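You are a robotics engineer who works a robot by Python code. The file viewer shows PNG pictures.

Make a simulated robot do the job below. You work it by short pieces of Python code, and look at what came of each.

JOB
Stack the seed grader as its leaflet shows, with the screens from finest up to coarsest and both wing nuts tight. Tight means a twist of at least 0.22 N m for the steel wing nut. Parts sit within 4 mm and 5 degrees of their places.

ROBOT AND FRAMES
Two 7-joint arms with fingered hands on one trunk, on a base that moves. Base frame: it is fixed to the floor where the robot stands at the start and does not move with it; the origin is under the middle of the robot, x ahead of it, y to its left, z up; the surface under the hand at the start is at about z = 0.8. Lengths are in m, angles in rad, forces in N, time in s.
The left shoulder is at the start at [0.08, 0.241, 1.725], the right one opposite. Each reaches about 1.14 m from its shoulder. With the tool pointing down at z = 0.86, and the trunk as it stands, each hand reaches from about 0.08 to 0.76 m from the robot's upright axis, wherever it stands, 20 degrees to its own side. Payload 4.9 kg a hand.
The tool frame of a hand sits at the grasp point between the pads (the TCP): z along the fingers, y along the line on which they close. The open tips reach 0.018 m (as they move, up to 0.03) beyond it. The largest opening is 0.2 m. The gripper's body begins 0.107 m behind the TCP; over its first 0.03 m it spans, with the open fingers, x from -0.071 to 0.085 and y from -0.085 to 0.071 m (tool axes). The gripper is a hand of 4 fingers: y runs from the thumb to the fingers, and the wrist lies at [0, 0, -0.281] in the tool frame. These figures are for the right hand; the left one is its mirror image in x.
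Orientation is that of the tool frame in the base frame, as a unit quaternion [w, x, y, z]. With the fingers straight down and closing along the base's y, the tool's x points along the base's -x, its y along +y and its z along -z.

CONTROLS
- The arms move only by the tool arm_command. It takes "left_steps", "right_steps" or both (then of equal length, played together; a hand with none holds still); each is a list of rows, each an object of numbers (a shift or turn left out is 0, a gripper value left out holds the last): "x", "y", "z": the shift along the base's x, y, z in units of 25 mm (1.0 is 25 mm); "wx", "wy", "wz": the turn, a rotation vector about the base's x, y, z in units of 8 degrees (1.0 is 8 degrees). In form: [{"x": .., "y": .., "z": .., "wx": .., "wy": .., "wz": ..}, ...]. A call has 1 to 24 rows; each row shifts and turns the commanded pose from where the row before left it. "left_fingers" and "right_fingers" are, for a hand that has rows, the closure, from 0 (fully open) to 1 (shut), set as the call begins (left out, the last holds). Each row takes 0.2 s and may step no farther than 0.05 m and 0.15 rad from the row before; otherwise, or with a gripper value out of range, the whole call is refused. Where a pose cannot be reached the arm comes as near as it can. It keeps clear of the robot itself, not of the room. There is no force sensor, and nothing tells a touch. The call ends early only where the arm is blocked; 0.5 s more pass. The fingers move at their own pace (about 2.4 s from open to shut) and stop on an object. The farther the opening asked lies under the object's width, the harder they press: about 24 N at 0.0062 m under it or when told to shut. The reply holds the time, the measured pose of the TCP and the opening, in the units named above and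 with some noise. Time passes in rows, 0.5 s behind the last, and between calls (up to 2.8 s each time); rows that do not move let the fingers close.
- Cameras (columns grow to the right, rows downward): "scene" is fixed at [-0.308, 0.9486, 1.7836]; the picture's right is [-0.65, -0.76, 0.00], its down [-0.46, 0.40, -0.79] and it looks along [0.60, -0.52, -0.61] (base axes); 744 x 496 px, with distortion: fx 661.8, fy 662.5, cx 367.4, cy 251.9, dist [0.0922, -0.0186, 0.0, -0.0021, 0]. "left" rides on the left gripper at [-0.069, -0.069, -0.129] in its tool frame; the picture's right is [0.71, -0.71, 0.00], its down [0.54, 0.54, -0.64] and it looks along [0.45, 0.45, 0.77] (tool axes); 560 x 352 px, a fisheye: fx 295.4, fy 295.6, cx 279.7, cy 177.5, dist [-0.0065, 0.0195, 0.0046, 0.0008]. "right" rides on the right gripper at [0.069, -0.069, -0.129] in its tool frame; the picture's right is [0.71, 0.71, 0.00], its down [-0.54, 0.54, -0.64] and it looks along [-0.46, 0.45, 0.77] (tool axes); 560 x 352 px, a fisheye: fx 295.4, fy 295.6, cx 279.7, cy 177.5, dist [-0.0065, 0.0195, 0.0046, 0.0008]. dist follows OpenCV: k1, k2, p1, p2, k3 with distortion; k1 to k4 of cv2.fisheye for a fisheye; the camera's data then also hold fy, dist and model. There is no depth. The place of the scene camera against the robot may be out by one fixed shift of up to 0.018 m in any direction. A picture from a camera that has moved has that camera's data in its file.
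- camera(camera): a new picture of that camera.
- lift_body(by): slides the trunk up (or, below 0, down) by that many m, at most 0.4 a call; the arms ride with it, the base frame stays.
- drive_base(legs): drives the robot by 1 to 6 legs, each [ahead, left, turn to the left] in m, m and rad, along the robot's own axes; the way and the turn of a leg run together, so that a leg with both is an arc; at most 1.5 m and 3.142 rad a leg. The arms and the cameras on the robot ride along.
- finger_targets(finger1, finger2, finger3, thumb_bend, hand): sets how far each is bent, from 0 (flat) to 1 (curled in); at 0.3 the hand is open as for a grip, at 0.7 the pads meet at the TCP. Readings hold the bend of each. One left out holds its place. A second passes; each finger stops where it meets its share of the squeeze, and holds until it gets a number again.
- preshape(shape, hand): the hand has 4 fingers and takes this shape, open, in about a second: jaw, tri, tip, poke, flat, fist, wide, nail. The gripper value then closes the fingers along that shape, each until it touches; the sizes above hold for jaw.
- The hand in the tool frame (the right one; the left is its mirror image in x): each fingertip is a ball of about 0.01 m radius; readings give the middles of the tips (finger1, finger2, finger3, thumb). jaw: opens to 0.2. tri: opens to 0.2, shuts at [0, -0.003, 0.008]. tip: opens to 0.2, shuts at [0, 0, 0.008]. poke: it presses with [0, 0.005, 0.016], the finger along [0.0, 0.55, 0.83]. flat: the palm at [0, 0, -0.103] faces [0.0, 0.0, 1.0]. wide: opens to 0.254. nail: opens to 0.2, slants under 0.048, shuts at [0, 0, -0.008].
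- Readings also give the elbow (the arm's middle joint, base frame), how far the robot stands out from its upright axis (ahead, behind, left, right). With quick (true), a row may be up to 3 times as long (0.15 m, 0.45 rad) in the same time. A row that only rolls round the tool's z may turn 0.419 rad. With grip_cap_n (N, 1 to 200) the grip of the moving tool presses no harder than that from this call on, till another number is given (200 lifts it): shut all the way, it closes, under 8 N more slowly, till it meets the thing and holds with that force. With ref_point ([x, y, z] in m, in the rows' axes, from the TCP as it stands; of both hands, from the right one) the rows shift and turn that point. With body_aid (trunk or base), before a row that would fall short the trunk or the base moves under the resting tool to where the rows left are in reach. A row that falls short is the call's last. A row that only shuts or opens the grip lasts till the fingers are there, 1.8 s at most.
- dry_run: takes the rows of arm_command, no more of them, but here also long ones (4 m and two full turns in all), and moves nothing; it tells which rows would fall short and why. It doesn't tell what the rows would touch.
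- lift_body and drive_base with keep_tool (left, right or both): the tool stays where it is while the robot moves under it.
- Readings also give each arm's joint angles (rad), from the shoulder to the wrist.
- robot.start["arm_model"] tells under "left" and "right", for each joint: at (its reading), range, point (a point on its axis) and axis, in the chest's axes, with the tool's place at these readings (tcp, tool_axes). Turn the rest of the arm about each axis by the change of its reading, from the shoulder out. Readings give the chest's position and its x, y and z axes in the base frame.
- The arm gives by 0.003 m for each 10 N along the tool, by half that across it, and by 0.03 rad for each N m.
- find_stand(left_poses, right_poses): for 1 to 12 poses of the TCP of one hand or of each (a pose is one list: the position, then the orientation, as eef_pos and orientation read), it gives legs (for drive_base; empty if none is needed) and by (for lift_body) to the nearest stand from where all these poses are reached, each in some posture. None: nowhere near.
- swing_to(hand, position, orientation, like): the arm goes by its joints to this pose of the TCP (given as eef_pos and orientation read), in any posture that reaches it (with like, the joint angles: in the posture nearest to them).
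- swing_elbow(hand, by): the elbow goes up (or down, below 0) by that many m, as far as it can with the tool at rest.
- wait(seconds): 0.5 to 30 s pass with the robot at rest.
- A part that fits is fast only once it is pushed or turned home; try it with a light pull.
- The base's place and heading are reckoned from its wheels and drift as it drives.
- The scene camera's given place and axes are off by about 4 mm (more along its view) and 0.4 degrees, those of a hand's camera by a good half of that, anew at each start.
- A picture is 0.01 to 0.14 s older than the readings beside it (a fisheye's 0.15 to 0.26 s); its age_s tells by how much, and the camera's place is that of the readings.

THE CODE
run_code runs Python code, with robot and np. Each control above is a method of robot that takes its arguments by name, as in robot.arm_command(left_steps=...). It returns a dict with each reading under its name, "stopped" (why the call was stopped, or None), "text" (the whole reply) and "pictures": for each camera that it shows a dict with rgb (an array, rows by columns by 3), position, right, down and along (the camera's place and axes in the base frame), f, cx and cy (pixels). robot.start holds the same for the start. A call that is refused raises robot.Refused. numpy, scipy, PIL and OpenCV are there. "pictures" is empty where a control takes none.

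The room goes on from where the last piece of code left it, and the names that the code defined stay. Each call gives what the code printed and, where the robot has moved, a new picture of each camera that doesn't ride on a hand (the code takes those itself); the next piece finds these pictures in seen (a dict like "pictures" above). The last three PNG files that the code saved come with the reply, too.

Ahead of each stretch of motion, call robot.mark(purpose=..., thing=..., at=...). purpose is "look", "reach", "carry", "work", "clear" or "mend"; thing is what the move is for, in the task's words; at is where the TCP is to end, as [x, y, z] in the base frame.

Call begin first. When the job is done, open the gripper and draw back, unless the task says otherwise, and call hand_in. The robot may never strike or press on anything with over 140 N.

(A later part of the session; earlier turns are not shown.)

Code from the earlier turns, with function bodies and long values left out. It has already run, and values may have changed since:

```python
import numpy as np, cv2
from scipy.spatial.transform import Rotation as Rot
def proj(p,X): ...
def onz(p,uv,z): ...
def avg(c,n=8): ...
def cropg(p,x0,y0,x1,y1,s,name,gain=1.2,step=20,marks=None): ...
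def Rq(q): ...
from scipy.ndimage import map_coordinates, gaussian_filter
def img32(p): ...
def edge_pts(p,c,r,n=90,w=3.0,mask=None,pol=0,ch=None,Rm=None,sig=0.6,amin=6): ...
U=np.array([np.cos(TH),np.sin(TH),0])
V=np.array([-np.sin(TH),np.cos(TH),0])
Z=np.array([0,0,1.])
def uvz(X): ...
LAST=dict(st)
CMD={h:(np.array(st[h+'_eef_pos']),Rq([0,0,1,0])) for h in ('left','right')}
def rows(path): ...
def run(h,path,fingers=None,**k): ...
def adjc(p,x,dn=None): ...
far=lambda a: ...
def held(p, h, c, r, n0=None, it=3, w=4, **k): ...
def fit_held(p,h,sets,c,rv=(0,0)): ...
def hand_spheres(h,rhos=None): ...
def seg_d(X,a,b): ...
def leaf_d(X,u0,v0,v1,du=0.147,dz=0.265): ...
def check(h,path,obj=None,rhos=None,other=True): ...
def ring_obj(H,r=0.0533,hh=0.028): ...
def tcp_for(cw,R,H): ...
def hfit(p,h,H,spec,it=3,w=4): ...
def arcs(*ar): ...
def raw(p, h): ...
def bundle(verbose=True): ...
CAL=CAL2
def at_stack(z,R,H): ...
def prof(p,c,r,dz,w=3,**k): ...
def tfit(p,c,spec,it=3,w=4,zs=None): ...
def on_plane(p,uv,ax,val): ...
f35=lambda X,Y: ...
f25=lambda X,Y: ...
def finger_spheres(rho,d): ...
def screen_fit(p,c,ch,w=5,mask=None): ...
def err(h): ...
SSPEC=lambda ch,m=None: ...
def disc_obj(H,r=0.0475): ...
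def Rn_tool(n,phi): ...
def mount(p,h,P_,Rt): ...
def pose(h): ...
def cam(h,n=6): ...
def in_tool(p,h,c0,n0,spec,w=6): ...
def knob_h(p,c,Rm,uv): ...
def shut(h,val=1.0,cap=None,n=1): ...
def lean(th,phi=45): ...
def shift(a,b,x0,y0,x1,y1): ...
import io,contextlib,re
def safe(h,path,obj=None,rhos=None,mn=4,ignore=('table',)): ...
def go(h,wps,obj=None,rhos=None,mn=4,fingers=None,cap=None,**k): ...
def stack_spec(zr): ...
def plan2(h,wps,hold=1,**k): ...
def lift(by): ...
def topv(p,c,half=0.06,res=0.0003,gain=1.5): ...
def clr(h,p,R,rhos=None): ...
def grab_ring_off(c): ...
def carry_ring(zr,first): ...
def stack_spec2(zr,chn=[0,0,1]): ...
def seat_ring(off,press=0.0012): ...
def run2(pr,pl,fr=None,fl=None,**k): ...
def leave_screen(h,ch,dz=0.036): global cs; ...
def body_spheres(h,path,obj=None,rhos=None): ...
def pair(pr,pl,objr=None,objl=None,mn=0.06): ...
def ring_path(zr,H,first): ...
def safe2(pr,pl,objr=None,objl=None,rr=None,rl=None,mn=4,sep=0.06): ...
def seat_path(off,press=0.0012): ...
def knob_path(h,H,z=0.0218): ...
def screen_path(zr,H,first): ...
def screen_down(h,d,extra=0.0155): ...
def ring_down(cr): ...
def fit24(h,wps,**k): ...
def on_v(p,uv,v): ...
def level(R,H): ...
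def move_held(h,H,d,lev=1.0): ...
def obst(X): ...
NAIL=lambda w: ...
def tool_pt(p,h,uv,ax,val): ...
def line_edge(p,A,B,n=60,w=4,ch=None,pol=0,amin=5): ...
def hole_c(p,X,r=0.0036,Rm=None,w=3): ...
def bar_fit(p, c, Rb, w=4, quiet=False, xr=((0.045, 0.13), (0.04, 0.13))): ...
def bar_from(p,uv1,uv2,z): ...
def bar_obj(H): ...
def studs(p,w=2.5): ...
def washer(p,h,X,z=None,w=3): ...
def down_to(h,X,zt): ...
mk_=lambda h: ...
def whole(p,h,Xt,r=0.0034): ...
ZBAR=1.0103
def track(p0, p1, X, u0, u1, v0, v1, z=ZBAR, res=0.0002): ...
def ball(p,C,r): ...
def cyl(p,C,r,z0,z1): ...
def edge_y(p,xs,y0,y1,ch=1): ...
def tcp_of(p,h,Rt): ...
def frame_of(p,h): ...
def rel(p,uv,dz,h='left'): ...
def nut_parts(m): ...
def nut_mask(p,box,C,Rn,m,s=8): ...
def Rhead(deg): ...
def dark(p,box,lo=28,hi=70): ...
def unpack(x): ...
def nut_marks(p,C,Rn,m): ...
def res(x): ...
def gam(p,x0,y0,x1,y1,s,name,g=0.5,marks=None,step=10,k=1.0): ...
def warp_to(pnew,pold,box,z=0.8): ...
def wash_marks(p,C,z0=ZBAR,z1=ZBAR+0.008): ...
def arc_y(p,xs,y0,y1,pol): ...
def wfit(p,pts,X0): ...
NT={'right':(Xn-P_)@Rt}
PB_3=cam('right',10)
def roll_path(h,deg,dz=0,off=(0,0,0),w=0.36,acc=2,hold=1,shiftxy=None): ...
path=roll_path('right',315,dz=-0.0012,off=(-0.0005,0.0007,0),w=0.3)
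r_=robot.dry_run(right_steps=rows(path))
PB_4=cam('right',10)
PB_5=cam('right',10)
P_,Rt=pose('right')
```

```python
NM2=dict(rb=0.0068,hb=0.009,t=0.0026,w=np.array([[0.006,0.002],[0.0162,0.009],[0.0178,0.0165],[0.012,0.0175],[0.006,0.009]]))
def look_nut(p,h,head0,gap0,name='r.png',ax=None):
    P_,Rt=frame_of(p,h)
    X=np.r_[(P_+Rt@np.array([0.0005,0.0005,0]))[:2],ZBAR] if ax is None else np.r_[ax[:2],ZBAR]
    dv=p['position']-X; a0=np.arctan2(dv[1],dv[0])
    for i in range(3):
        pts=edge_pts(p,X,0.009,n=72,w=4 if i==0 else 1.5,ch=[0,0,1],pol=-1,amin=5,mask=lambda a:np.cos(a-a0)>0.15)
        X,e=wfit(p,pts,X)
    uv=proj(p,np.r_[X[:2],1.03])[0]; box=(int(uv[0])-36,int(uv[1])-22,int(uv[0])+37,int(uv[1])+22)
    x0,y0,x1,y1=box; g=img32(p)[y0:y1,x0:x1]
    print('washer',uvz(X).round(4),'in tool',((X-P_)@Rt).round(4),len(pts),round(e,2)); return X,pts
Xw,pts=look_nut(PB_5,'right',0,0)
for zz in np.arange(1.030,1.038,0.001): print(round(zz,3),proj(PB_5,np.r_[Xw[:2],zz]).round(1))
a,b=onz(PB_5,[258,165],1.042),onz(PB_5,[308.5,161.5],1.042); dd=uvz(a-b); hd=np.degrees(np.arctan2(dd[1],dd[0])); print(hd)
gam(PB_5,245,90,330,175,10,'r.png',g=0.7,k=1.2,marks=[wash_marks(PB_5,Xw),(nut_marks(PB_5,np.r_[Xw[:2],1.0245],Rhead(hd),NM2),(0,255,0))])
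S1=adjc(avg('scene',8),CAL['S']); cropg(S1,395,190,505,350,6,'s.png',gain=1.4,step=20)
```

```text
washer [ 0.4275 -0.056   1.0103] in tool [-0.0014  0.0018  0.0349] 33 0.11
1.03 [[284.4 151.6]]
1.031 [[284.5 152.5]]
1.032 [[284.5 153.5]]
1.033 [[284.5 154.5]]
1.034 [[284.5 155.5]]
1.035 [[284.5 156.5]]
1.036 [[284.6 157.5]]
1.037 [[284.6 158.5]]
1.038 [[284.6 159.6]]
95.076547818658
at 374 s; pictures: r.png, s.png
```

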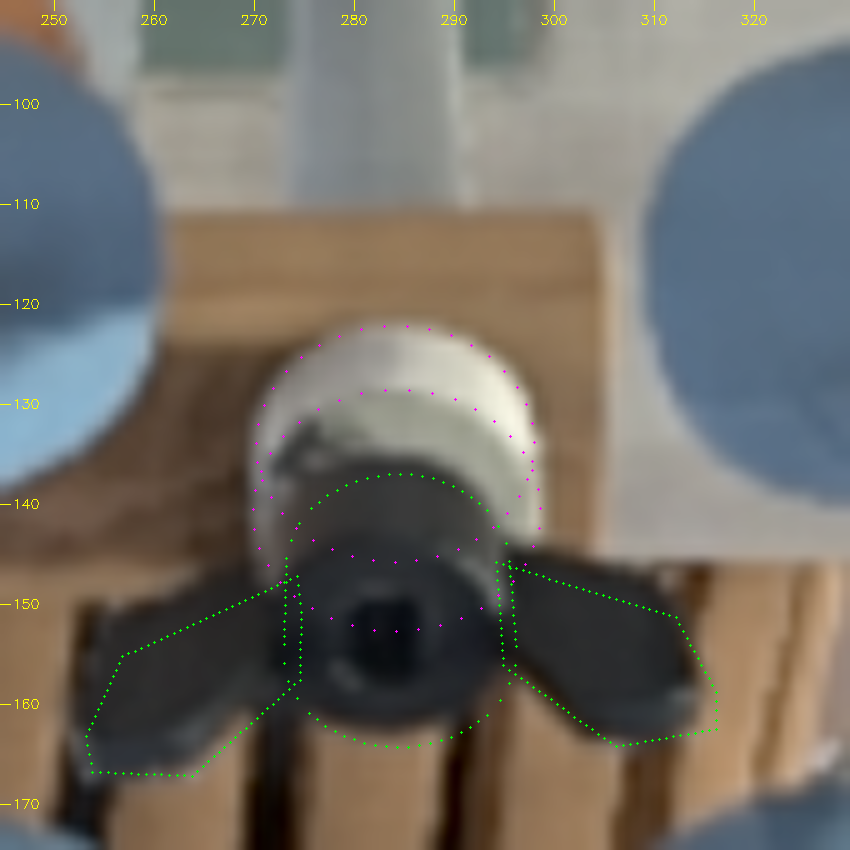

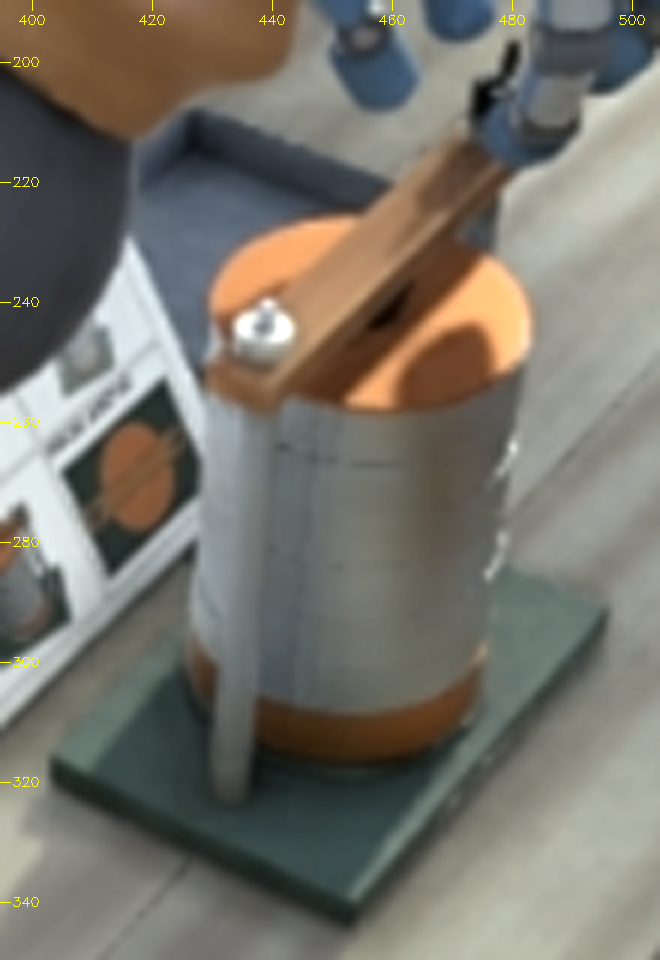

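```python
path=roll_path('right',-275,dz=-0.004,w=0.41,shiftxy=-0.0016*U+0.0008*V)
robot.mark(purpose='reach',thing='right wing nut',at=path[-1][0].tolist())
run('right',path)
PB_6=cam('right',10); Xw,pts=look_nut(PB_6,'right',0,0)
gam(PB_6,245,95,330,180,10,'r.png',g=0.7,k=1.2,marks=[wash_marks(PB_6,Xw),(nut_marks(PB_6,np.r_[Xw[:2],1.0225],Rhead(hd),NM2),(0,255,0))])
```

```text
right t 377.2 uvz [ 0.4294 -0.0564  1.0399] err mm [ 3.5 -2.4 -2.4] rot err deg [-0.14  0.07  0.2 ] w 0.05
  bend [0.6, 0.6, 0.6, 0.6] tips [[0.0337, 0.0001, 0.0082], [0.0002, 0.035, 0.0083], [-0.0352, 0.0, 0.0086], [-0.0004, -0.0354, 0.007]]
  q [-0.312, 0.012, -0.377, 1.911, 0.003, -1.923, -1.99] elbow [0.1166, -0.2119, 1.2195] chest z 1.6636
washer [ 0.4273 -0.0564  1.0103] in tool [0.0018 0.0012 0.0296] 33 0.1
at 377 s; pictures: scene, r.png
```

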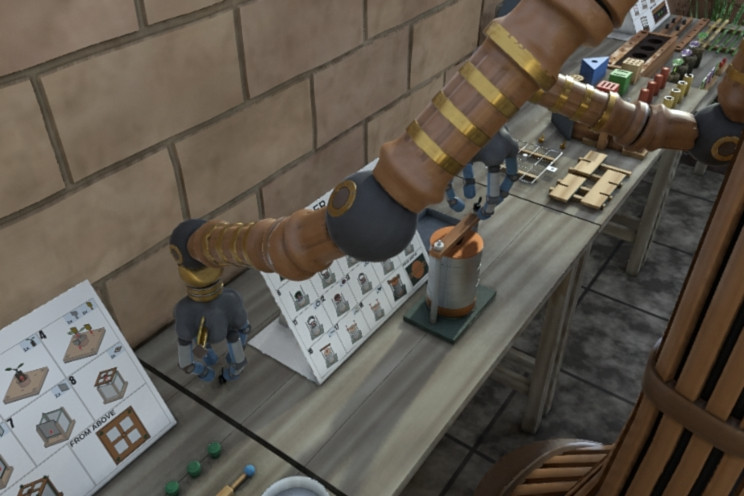

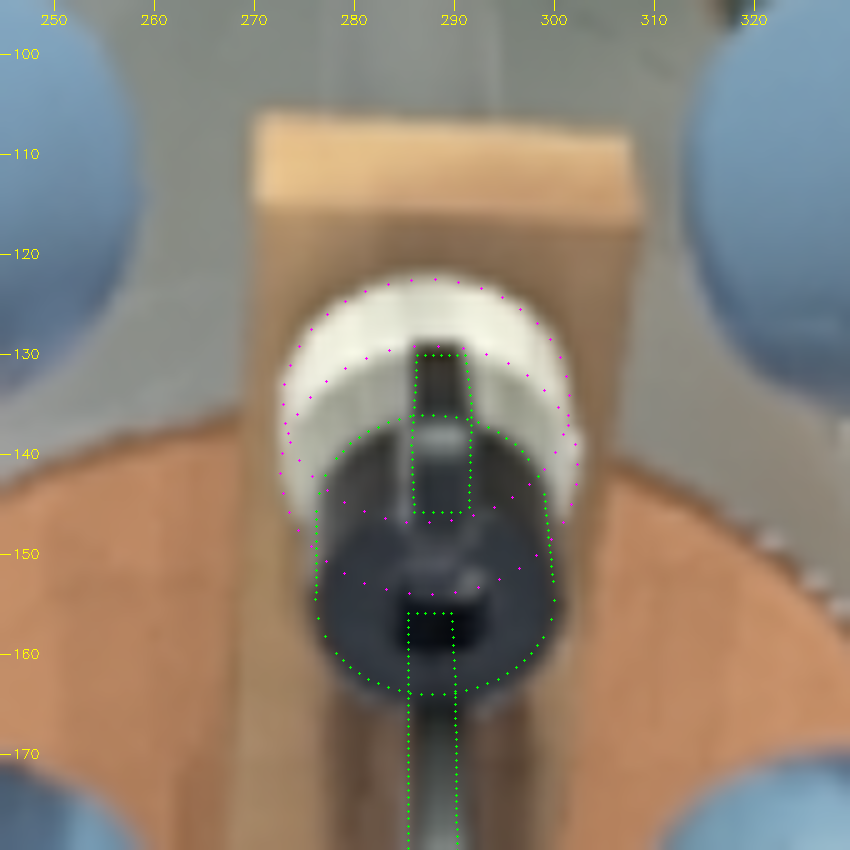

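```python
def grip_rows(h,d,n=3):
    p0,R0_=CMD[h]; return [(p0+d*f,R0_) for f in [0,0.7]+[1]*(n-1)]
def stroke(h,deg,dz,d=np.zeros(3),cap=5,w=0.36,nclose=4):
    pre=grip_rows(h,d,nclose); old=CMD[h]; CMD[h]=pre[-1]
    path=pre+roll_path(h,deg,dz=dz,w=w)[1:]; CMD[h]=old; print(len(path)-1,'rows')
    robot.mark(purpose='work',thing=h+' wing nut',at=path[-1][0].tolist())
    return run(h,path,fingers=1.0,grip_cap_n=cap)
stroke('right',275,-0.0012,d=-0.0012*U-0.0003*V,cap=5,nclose=6)
PB_7=cam('right',6); gam(PB_7,245,95,330,180,8,'r0.png',g=0.7,k=1.2)
shut('right',0.75)
PB_8=cam('right',10); Xw,pts=look_nut(PB_8,'right',0,0)
gam(PB_8,245,95,330,180,10,'r.png',g=0.7,k=1.2,marks=[wash_marks(PB_8,Xw),(nut_marks(PB_8,np.r_[Xw[:2],1.0225],Rhead(hd-275),NM2),(0,255,0))])
```

```text
22 rows
right t 383.2 uvz [ 0.427  -0.0545  1.0391] err mm [ 2.3 -0.3 -2. ] rot err deg [ 0.2  -0.11 -0.31] w 0.0076
  bend [0.68, 0.68, 0.67, 0.69] tips [[0.0149, 0.0, 0.007], [-0.0009, 0.015, 0.0076], [-0.0146, -0.0013, 0.0096], [0.0, -0.014, 0.009]]
  q [-0.349, 0.003, -0.339, 1.92, 0.003, -1.915, 2.815] elbow [0.1127, -0.2147, 1.2171] chest z 1.665
right t 384.6 uvz [ 0.4257 -0.0561  1.0397] err mm [ 1.  -1.8 -1.4] rot err deg [ 0.1  -0.06 -0.09] w 0.051
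  bend [0.6, 0.6, 0.6, 0.6] tips [[0.0355, -0.0001, 0.0084], [0.0001, 0.0355, 0.0082], [-0.0354, -0.0002, 0.0082], [0.0004, -0.036, 0.008]]
  q [-0.349, 0.003, -0.337, 1.92, 0.002, -1.918, 2.81] elbow [0.1127, -0.2147, 1.2171] chest z 1.6656
washer [ 0.4273 -0.0553  1.0103] in tool [ 0.0004 -0.0011  0.0292] 33 0.11
at 385 s; pictures: scene, r0.png, r.png
```

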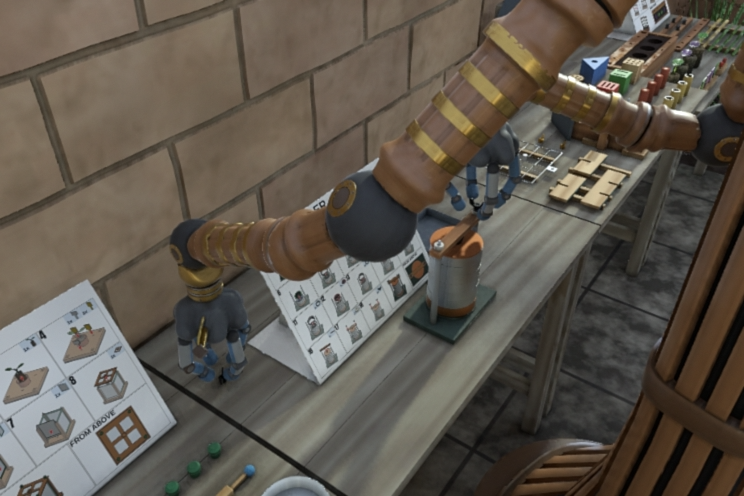

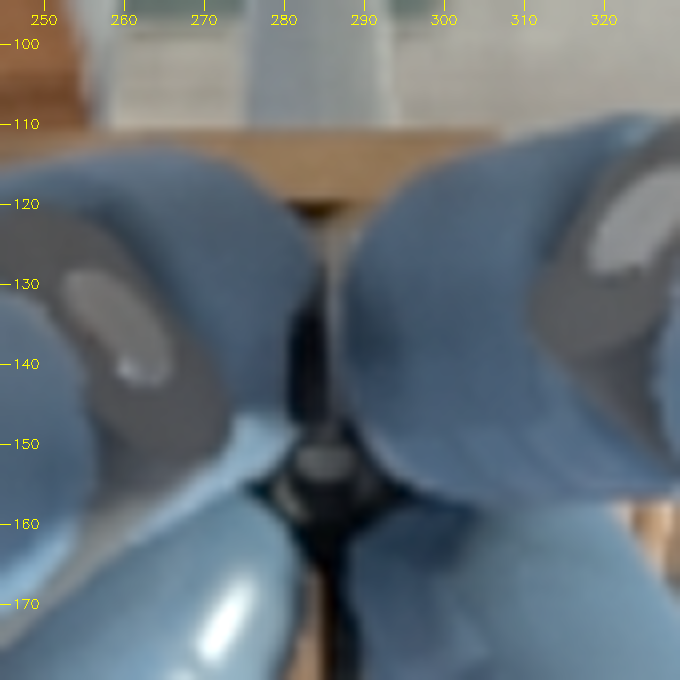

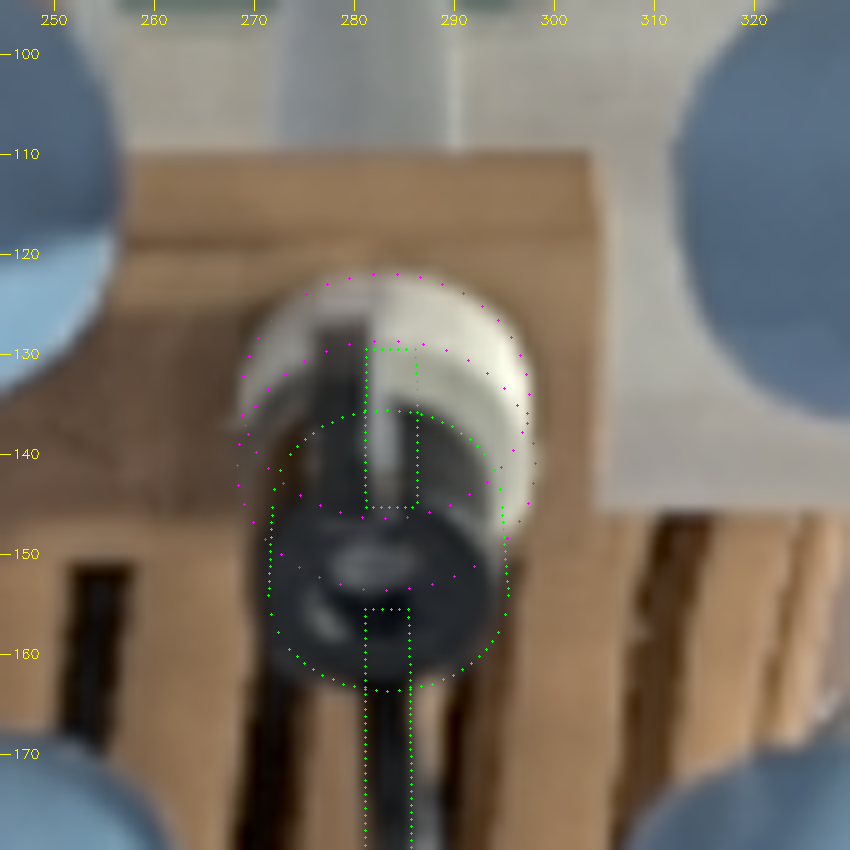

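```python
def nut_head(p,h,X,zb,h0,span=50):
    # wing heading by darkness of the two wing tips
    g=gaussian_filter(img32(p).max(2),0.6); best=[]
    loc=np.array([[s*r,0,z_] for s in (1,-1) for r,z_ in ((0.012,0.012),(0.014,0.013),(0.0155,0.0135),(0.0135,0.0155),(0.016,0.0155),(0.0135,0.010))])
    hs=np.arange(h0-span,h0+span,0.5)
    for a in hs:
        uv=proj(p,np.r_[X[:2],zb]+loc@Rhead(a).T); best.append(map_coordinates(g,[uv[:,1],uv[:,0]],order=1).mean())
    best=gaussian_filter(np.array(best),4); return hs[best.argmin()]
def phi_of(h): y=uvz(CMD[h][1][:,1]); return np.degrees(np.arctan2(y[1],y[0]))
print(nut_head(PB_8,'right',Xw,1.0215,180), nut_head(PB_6,'right',Xw,1.0225,95), phi_of('right'))
path=roll_path('right',-275,w=0.41,shiftxy=0.0014*V)
robot.mark(purpose='reach',thing='right wing nut',at=path[-1][0].tolist())
run('right',path)
PB_9=cam('right',10); Xw,pts=look_nut(PB_9,'right',0,0); hd=nut_head(PB_9,'right',Xw,1.0215,185); print(hd)
gam(PB_9,245,95,330,180,8,'r1.png',g=0.7,k=1.2,marks=[wash_marks(PB_9,Xw),(nut_marks(PB_9,np.r_[Xw[:2],1.0215],Rhead(hd),NM2),(0,255,0))])
if abs(hd-185)<10:
    stroke('right',275,-0.001,cap=5,nclose=3)
    PB_10=cam('right',6); gam(PB_10,245,95,330,180,8,'r2.png',g=0.7,k=1.2)
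```

```text
195.5 107.5 -135.0
right t 388.0 uvz [ 0.4253 -0.0539  1.0395] err mm [ 0.6 -1.  -1.6] rot err deg [-0.14  0.07  0.2 ] w 0.0511
  bend [0.6, 0.6, 0.6, 0.6] tips [[0.0355, -0.0001, 0.0084], [0.0001, 0.0355, 0.0082], [-0.0354, -0.0002, 0.0082], [0.0004, -0.036, 0.008]]
  q [-0.321, 0.005, -0.372, 1.918, 0.002, -1.92, -1.988] elbow [0.1134, -0.213, 1.2178] chest z 1.6656
washer [ 0.4262 -0.0574  1.0103] in tool [ 0.0015 -0.0018  0.029 ] 33 0.12
186.5
19 rows
right t 393.4 uvz [ 0.426  -0.0553  1.0385] err mm [ 1.3 -2.4 -1.6] rot err deg [0.27 0.24 0.28] w 0.0112
  bend [0.68, 0.68, 0.68, 0.67] tips [[0.0148, -0.0002, 0.0075], [-0.001, 0.0139, 0.0082], [-0.015, -0.0005, 0.0083], [0.0005, -0.0145, 0.0079]]
  q [-0.363, 0.007, -0.325, 1.915, 0.007, -1.918, 2.812] elbow [0.1145, -0.2136, 1.2191] chest z 1.6656
at 393 s; pictures: scene, r1.png, r2.png
```

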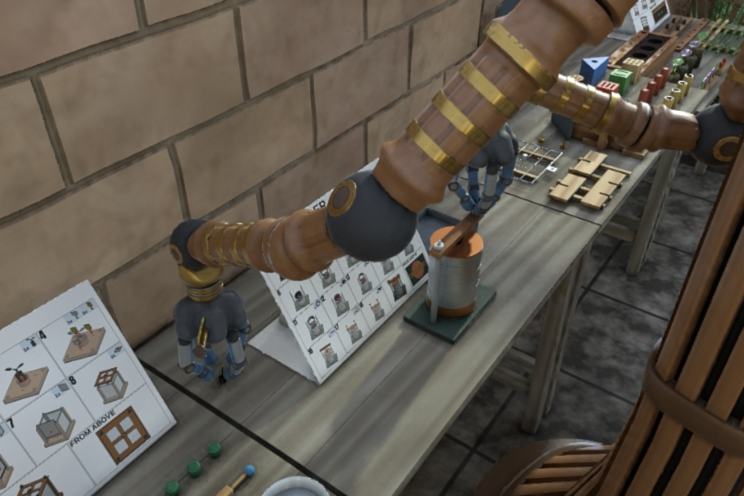

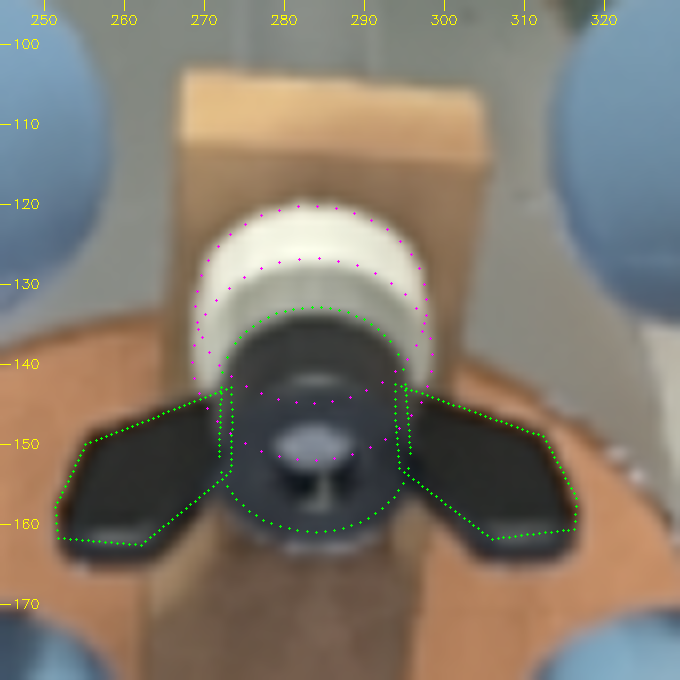

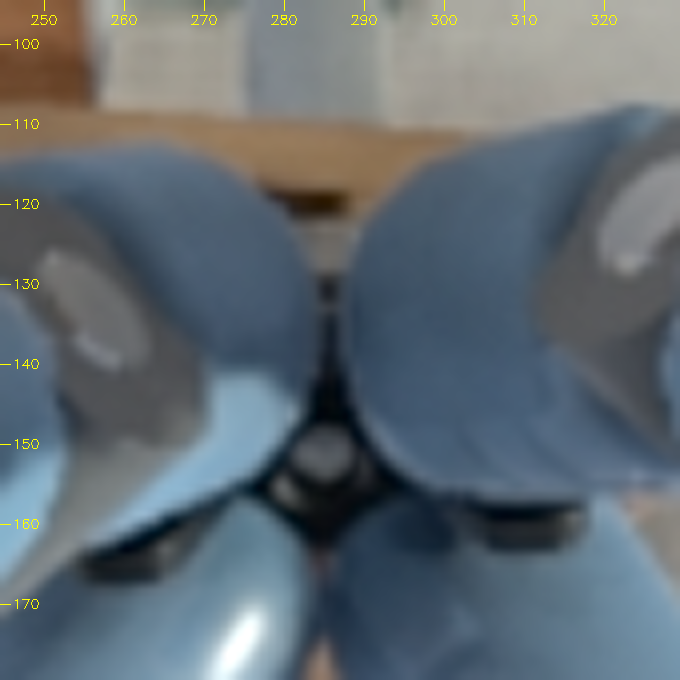

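```python
def back(h,deg=275,dz=0,d=None,val=0.765):
    p0=CMD[h]; path=[p0]+roll_path(h,-deg,w=0.41,dz=dz,shiftxy=d,hold=2)
    robot.mark(purpose='reach',thing=h+' wing nut',at=path[-1][0].tolist())
    return run(h,path,fingers=val)
back('right',d=-0.0008*V+0.0005*U)
PB_11=cam('right',10); Xw,pts=look_nut(PB_11,'right',0,0)
gam(PB_11,255,105,320,180,12,'r1.png',g=0.7,k=1.2,step=5,marks=[wash_marks(PB_11,Xw),(nut_marks(PB_11,np.r_[Xw[:2],1.0205],Rhead(95),NM2),(0,255,0))])
def prof(p,x,y0=116,y1=168): 
    g=img32(p).mean(2)[y0:y1,x].mean(1); return g
for p,xs in ((PB_6,[282,283,293,294]),(PB_9,[278,279,289,290]),(PB_11,[279,280,290,291])): print(prof(p,xs,118,142).round().astype(int).tolist())
```

```text
right t 397.9 uvz [ 0.4266 -0.0552  1.0375] err mm [ 1.4 -1.5 -2.6] rot err deg [0.04 0.25 0.51] w 0.0474
  bend [0.61, 0.6, 0.61, 0.6] tips [[0.032, -0.0002, 0.0083], [0.0002, 0.0343, 0.0069], [-0.0329, -0.0004, 0.008], [-0.0003, -0.0332, 0.0084]]
  q [-0.323, 0.005, -0.363, 1.913, 0.005, -1.916, -1.998] elbow [0.1145, -0.2136, 1.2191] chest z 1.6656
washer [ 0.4268 -0.0567  1.0103] in tool [ 0.0015 -0.      0.0274] 33 0.16
[68, 65, 63, 61, 63, 97, 158, 177, 181, 183, 187, 189, 161, 129, 109, 108, 110, 111, 105, 85, 41, 22, 21, 23]
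[68, 64, 69, 117, 160, 185, 187, 188, 190, 185, 164, 119, 106, 107, 110, 111, 92, 56, 29, 24, 26, 26, 26, 25]
[72, 68, 64, 62, 59, 63, 92, 155, 180, 185, 186, 187, 188, 159, 118, 94, 92, 93, 87, 70, 41, 27, 24, 25]
at 398 s; pictures: scene, r1.png
```

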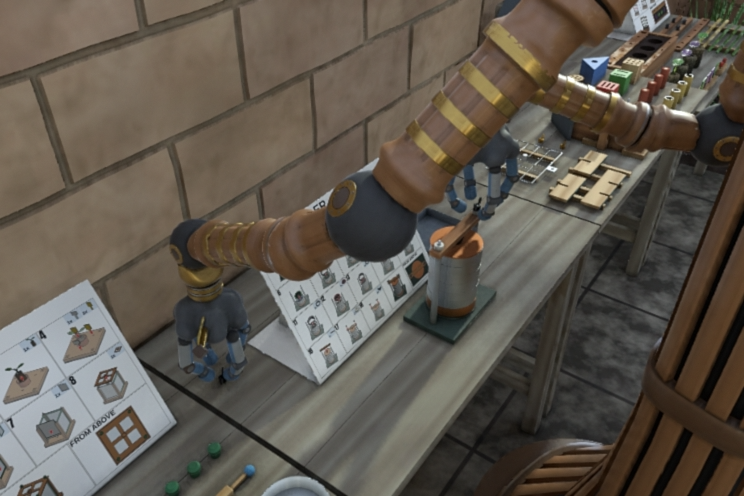

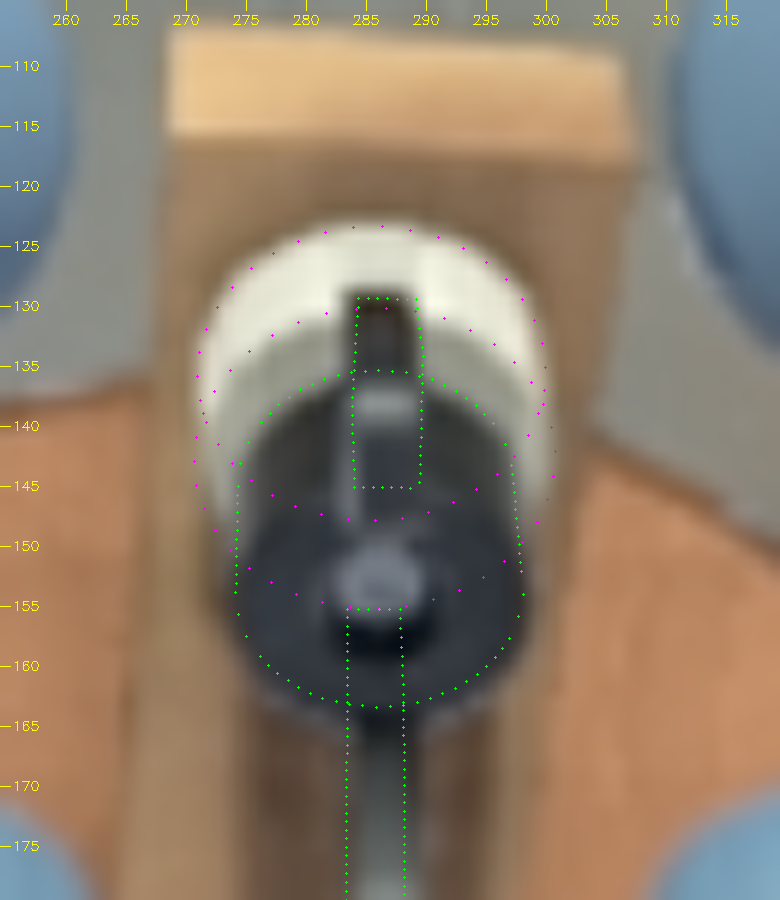

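```python
stroke('right',275,-0.0006,cap=5,nclose=3)
PB_12=cam('right',6); gam(PB_12,245,95,330,180,8,'r2.png',g=0.7,k=1.2)
def rho(h): T=np.array(LAST[h+'_fingertips']); return np.linalg.norm(T[:,:2],axis=1).round(4)
print(rho('right'))
if rho('right').mean()<0.0165:
    back('right')
    PB_13=cam('right',10); Xw,pts=look_nut(PB_13,'right',0,0); hd=nut_head(PB_13,'right',Xw,1.021,185); print(hd)
    gam(PB_13,245,105,330,180,10,'r1.png',g=0.7,k=1.2,step=5,marks=[wash_marks(PB_13,Xw),(nut_marks(PB_13,np.r_[Xw[:2],1.0205],Rhead(hd),NM2),(0,255,0))])
    xc=int(round(proj(PB_13,Xw)[0,0])); print(prof(PB_13,[xc-6,xc-5,xc+5,xc+6],118,142).round().astype(int).tolist())
```

```text
19 rows
right t 403.8 uvz [ 0.4277 -0.055   1.0365] err mm [ 2.5 -1.3 -3. ] rot err deg [-0.06 -0.1   0.13] w 0.01
  bend [0.68, 0.67, 0.67, 0.68] tips [[0.0148, -0.0003, 0.0083], [-0.0002, 0.0155, 0.008], [-0.0165, -0.0006, 0.0089], [0.0, -0.0135, 0.0081]]
  q [-0.363, 0.007, -0.326, 1.911, 0.003, -1.915, 2.81] elbow [0.1145, -0.2136, 1.2191] chest z 1.6646
[0.0148 0.0155 0.0165 0.0135]
right t 408.6 uvz [ 0.4277 -0.0566  1.0381] err mm [ 2.5 -2.9 -1.4] rot err deg [ 0.18 -0.18  0.2 ] w 0.0474
  bend [0.61, 0.61, 0.61, 0.6] tips [[0.0329, 0.0005, 0.0075], [0.0001, 0.0337, 0.0084], [-0.033, 0.0002, 0.008], [0.0005, -0.0328, 0.0087]]
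  q [-0.323, 0.005, -0.363, 1.916, 0.003, -1.915, -1.995] elbow [0.1144, -0.2127, 1.2174] chest z 1.664
washer [ 0.427  -0.0563  1.0103] in tool [0.0006 0.0009 0.0282] 33 0.14
183.0
[92, 75, 70, 68, 66, 63, 61, 87, 146, 186, 193, 194, 195, 198, 186, 150, 124, 118, 117, 104, 67, 37, 27, 27]
at 409 s; pictures: scene, r2.png, r1.png
```

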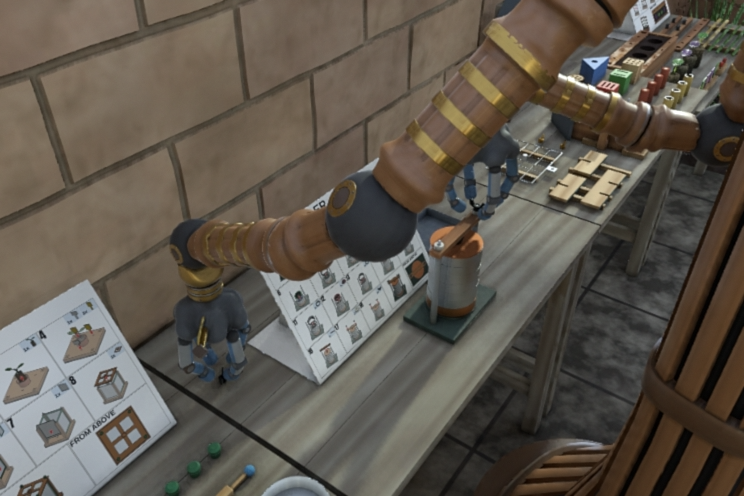

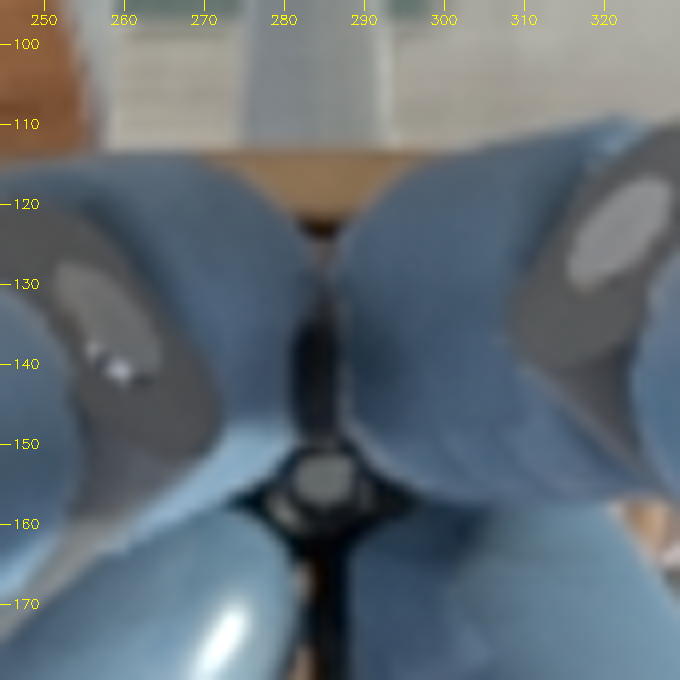

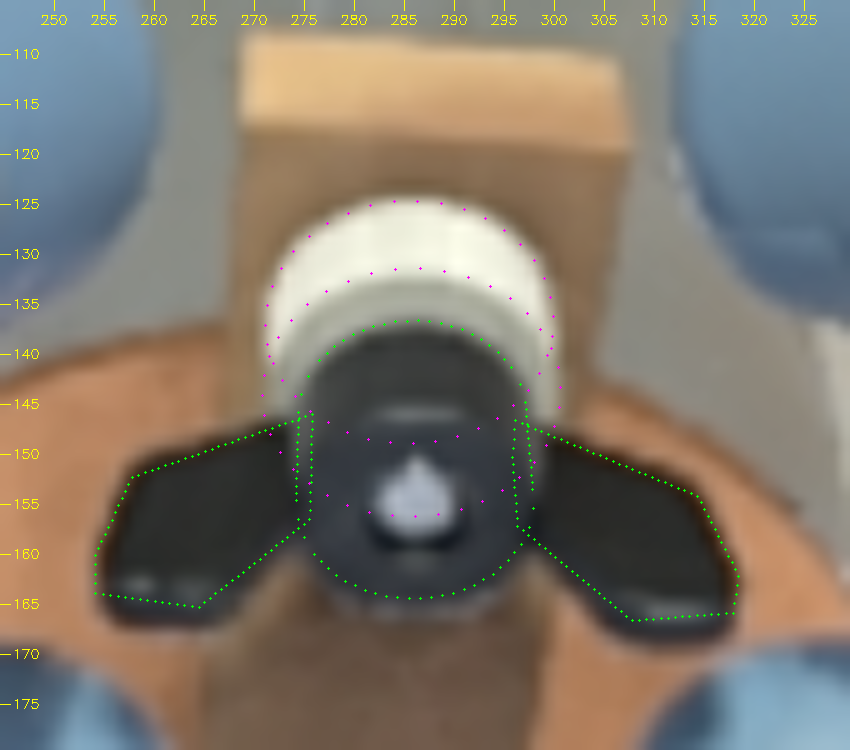

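```python
def cycle(h,hexp,zb,dz=-0.0006,deg=275,bk=275):
    global Xw,PCY,PCL
    stroke(h,deg,dz,cap=5,nclose=3)
    PCL=cam(h,6); gam(PCL,245,95,330,180,8,'r2.png',g=0.7,k=1.2); print(rho(h))
    if rho(h).mean()<0.0163:
        back(h,bk)
        PCY=cam(h,10); Xw,pts=look_nut(PCY,h,0,0); hd=nut_head(PCY,h,Xw,zb,hexp); print(hd)
        gam(PCY,240,105,325,180,10,'r1.png',g=0.7,k=1.2,step=5,marks=[wash_marks(PCY,Xw),(nut_marks(PCY,np.r_[Xw[:2],zb],Rhead(hexp),NM2),(0,255,0))])
        xc=int(round(proj(PCY,Xw)[0,0])); print(prof(PCY,[xc-6,xc-5,xc+5,xc+6],118,142).round().astype(int).tolist())
cycle('right',95,1.020)
```

```text
19 rows
right t 414.1 uvz [ 0.4264 -0.0551  1.0376] err mm [ 1.2 -1.4 -1.3] rot err deg [-0.3   0.17  0.02] w 0.0112
  bend [0.69, 0.68, 0.68, 0.68] tips [[0.0138, -0.0005, 0.0075], [-0.0008, 0.015, 0.0087], [-0.0161, -0.0008, 0.0083], [-0.0003, -0.0153, 0.0073]]
  q [-0.36, 0.007, -0.33, 1.911, 0.002, -1.916, 2.81] elbow [0.1131, -0.2127, 1.2165] chest z 1.6641
[0.0138 0.015  0.0161 0.0153]
right t 418.8 uvz [ 0.4264 -0.0552  1.0371] err mm [ 1.2 -1.5 -1.8] rot err deg [-0.22 -0.07  0.36] w 0.0466
  bend [0.61, 0.61, 0.61, 0.61] tips [[0.0329, -0.0003, 0.0081], [-0.0001, 0.033, 0.0079], [-0.0328, -0.0002, 0.0081], [-0.0001, -0.0329, 0.0078]]
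  q [-0.323, 0.007, -0.37, 1.911, -0.002, -1.916, -1.993] elbow [0.1133, -0.2157, 1.2167] chest z 1.664
washer [ 0.4271 -0.0565  1.0103] in tool [ 0.0008 -0.0003  0.0266] 33 0.1
97.0
[82, 71, 67, 65, 63, 60, 63, 103, 152, 179, 179, 172, 170, 165, 147, 111, 92, 88, 84, 74, 51, 34, 28, 27]
at 419 s; pictures: scene, r2.png, r1.png
```

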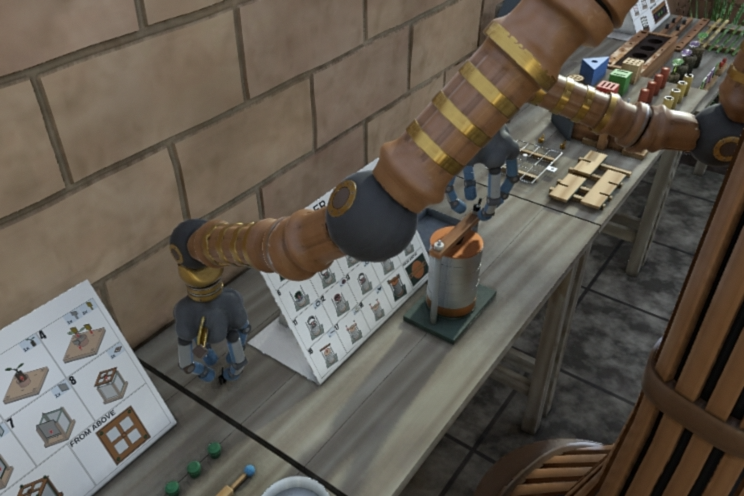

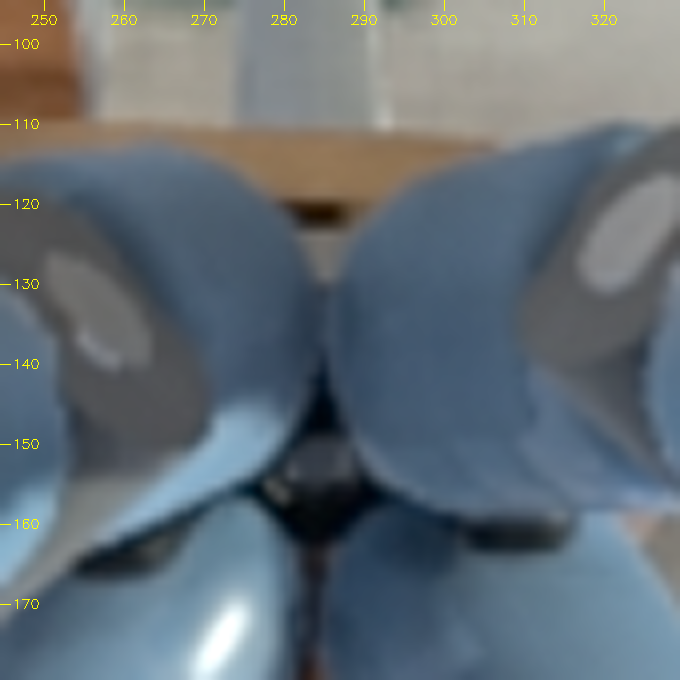

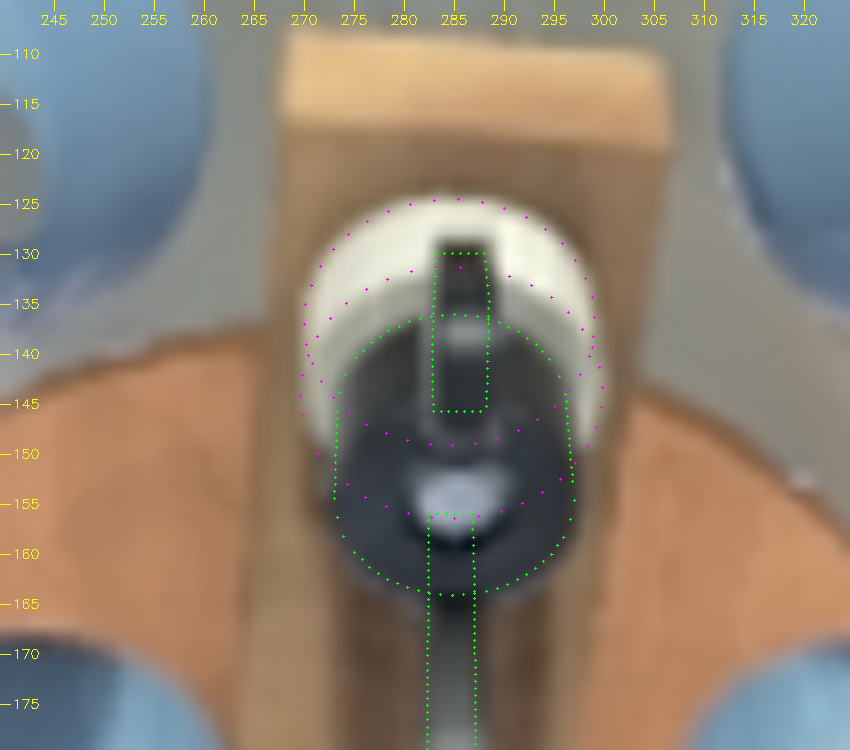

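```python
cycle('right',185,1.0195,dz=-0.0005)
```

```text
19 rows
right t 424.2 uvz [ 0.4275 -0.0547  1.0356] err mm [ 2.3 -1.  -2.8] rot err deg [0.01 0.26 0.28] w 0.0098
  bend [0.68, 0.68, 0.68, 0.68] tips [[0.0151, 0.0, 0.0079], [-0.0004, 0.0138, 0.0076], [-0.0157, -0.0011, 0.0091], [-0.0002, -0.0143, 0.0088]]
  q [-0.358, 0.005, -0.33, 1.911, 0.003, -1.916, 2.806] elbow [0.115, -0.2134, 1.2156] chest z 1.6649
[0.0151 0.0138 0.0157 0.0143]
right t 428.9 uvz [ 0.4269 -0.0565  1.037 ] err mm [ 1.7 -2.8 -1.4] rot err deg [ 0.25 -0.04  0.45] w 0.0465
  bend [0.61, 0.6, 0.61, 0.61] tips [[0.0323, 0.0002, 0.0086], [-0.0003, 0.0329, 0.0081], [-0.0328, 0.0005, 0.008], [-0.0003, -0.0337, 0.0081]]
  q [-0.323, 0.003, -0.361, 1.915, 0.005, -1.913, -2.0] elbow [0.115, -0.2134, 1.2156] chest z 1.6639
washer [ 0.4265 -0.0577  1.0103] in tool [0.0021 0.     0.0266] 33 0.18
186.0
[78, 74, 70, 67, 65, 69, 97, 156, 180, 186, 187, 188, 191, 174, 145, 121, 115, 88, 54, 33, 30, 32, 31, 31]
at 429 s; pictures: scene, r2.png, r1.png
```

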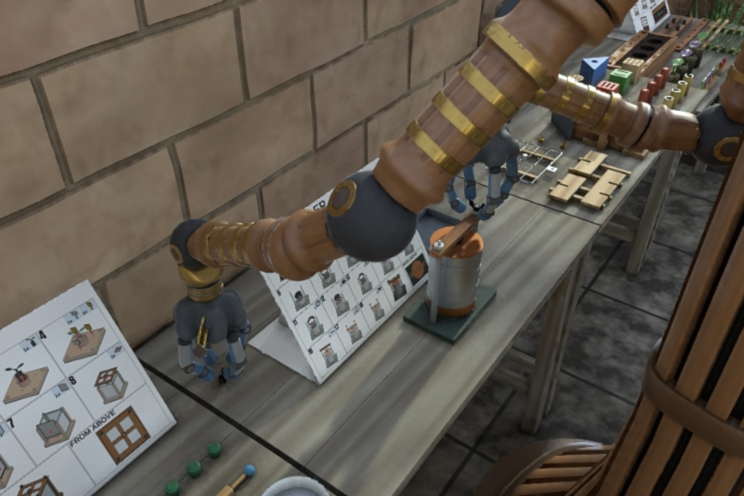

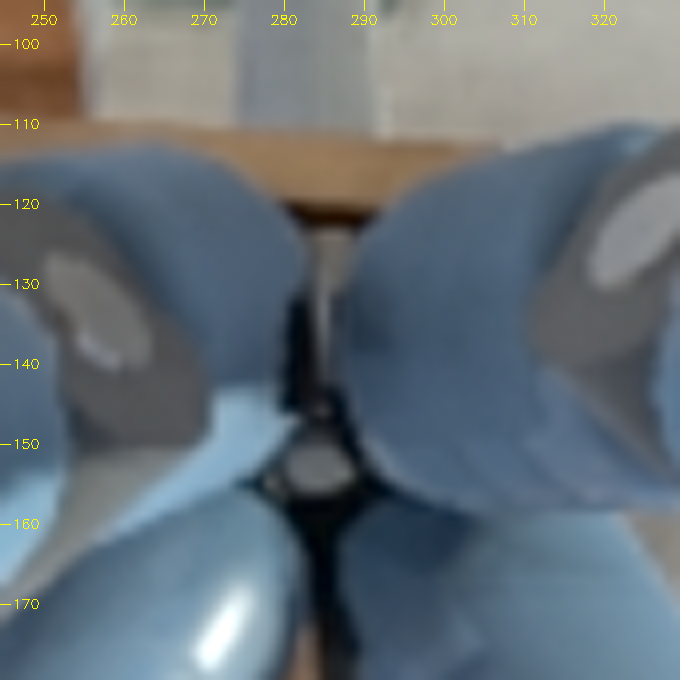

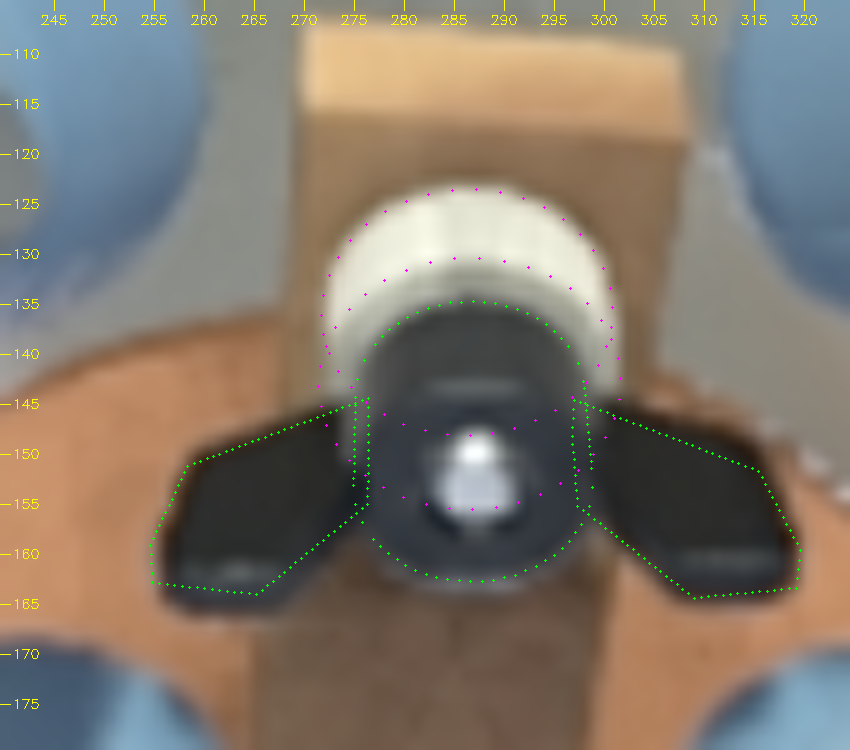

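```python
TL=[]
def tq(h,name='r.png'):
    p=cam(h,6); T=np.array(LAST[h+'_fingertips']); sg=1 if h=='right' else -1
    ang=np.degrees(np.arctan2(T[:,1],T[:,0]))-np.array([0,90,180,270] if h=='right' else [180,90,0,270]); ang=(ang+180)%360-180
    Rr=Rq(LAST[h+'_orientation']); e1=np.degrees(Rot.from_matrix(Rr@CMD[h][1].T).as_rotvec()[2]); e2=np.degrees(Rot.from_matrix(pose(h)[1]@CMD[h][1].T).as_rotvec()[2])
    print('phi %.1f lag %.2f %.2f q7 %.3f'%(phi_of(h),e1,e2,LAST[h+'_joint angles'][6]),'rho',rho(h),'tip ang',ang.round(1),'w',LAST[h+'_width'])
    TL.append((h,phi_of(h),p,e1,e2)); gam(p,235,90,335,190,8,name,g=0.7,k=1.2); return p
def turn(h,deg,dz=0,w=0.2,**k):
    path=roll_path(h,deg,dz=dz,w=w,hold=2); robot.mark(purpose='work',thing=h+' wing nut',at=path[-1][0].tolist())
    with contextlib.redirect_stdout(io.StringIO()): return run(h,path,**k)
S_before=adjc(avg('scene',8),CAL['S'])
pre=grip_rows('right',-0.0006*V-0.0004*U-Z*0.0007,3); old=CMD['right']; CMD['right']=pre[-1]; path=pre+roll_path('right',60,w=0.25,hold=2)[1:]; CMD['right']=old
robot.mark(purpose='work',thing='right wing nut',at=path[-1][0].tolist())
run('right',path,fingers=1.0,grip_cap_n=10)
tq('right');
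```

```text
right t 432.3 uvz [ 0.4255 -0.056   1.0369] err mm [ 0.7 -1.7 -0.8] rot err deg [0.14 0.09 0.38] w 0.0114
  bend [0.69, 0.68, 0.68, 0.68] tips [[0.0146, 0.0002, 0.0077], [-0.0004, 0.0161, 0.0082], [-0.0142, 0.0011, 0.007], [0.0002, -0.0125, 0.0063]]
  q [-0.33, 0.003, -0.354, 1.915, 0.003, -1.913, -0.951] elbow [0.1136, -0.2145, 1.2159] chest z 1.6653
phi 80.0 lag 0.38 0.43 q7 -0.951 rho [0.0146 0.0161 0.0142 0.0125] tip ang [ 0.8  1.4 -4.4  0.9] w 0.0114
at 432 s; pictures: scene, r.png
```

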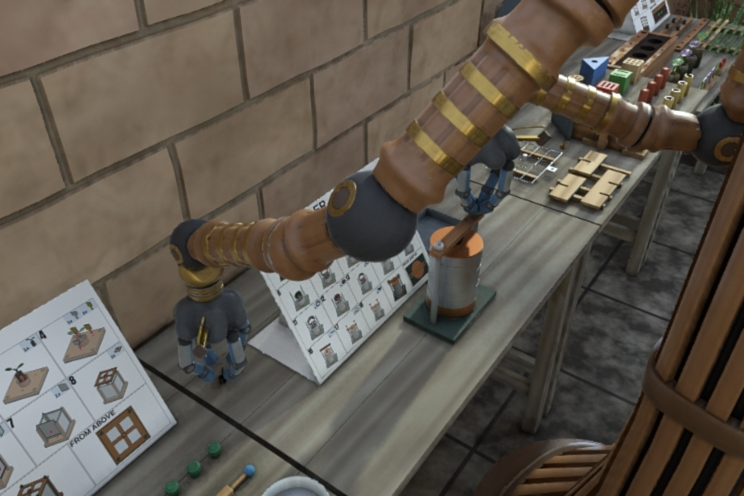

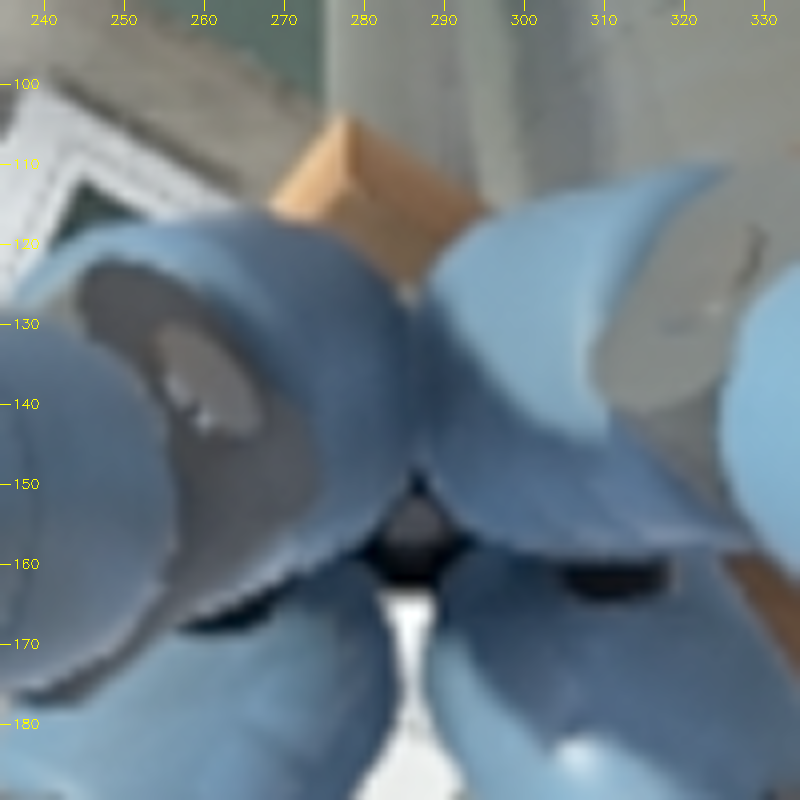

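```python
turn('right',70,w=0.25); tq('right');
```

```text
phi 10.0 lag 0.43 0.33 q7 0.276 rho [0.0144 0.0137 0.0145 0.0134] tip ang [-5.2  0.  -9.1 -0.9] w 0.0115
at 434 s; pictures: scene, r.png
```

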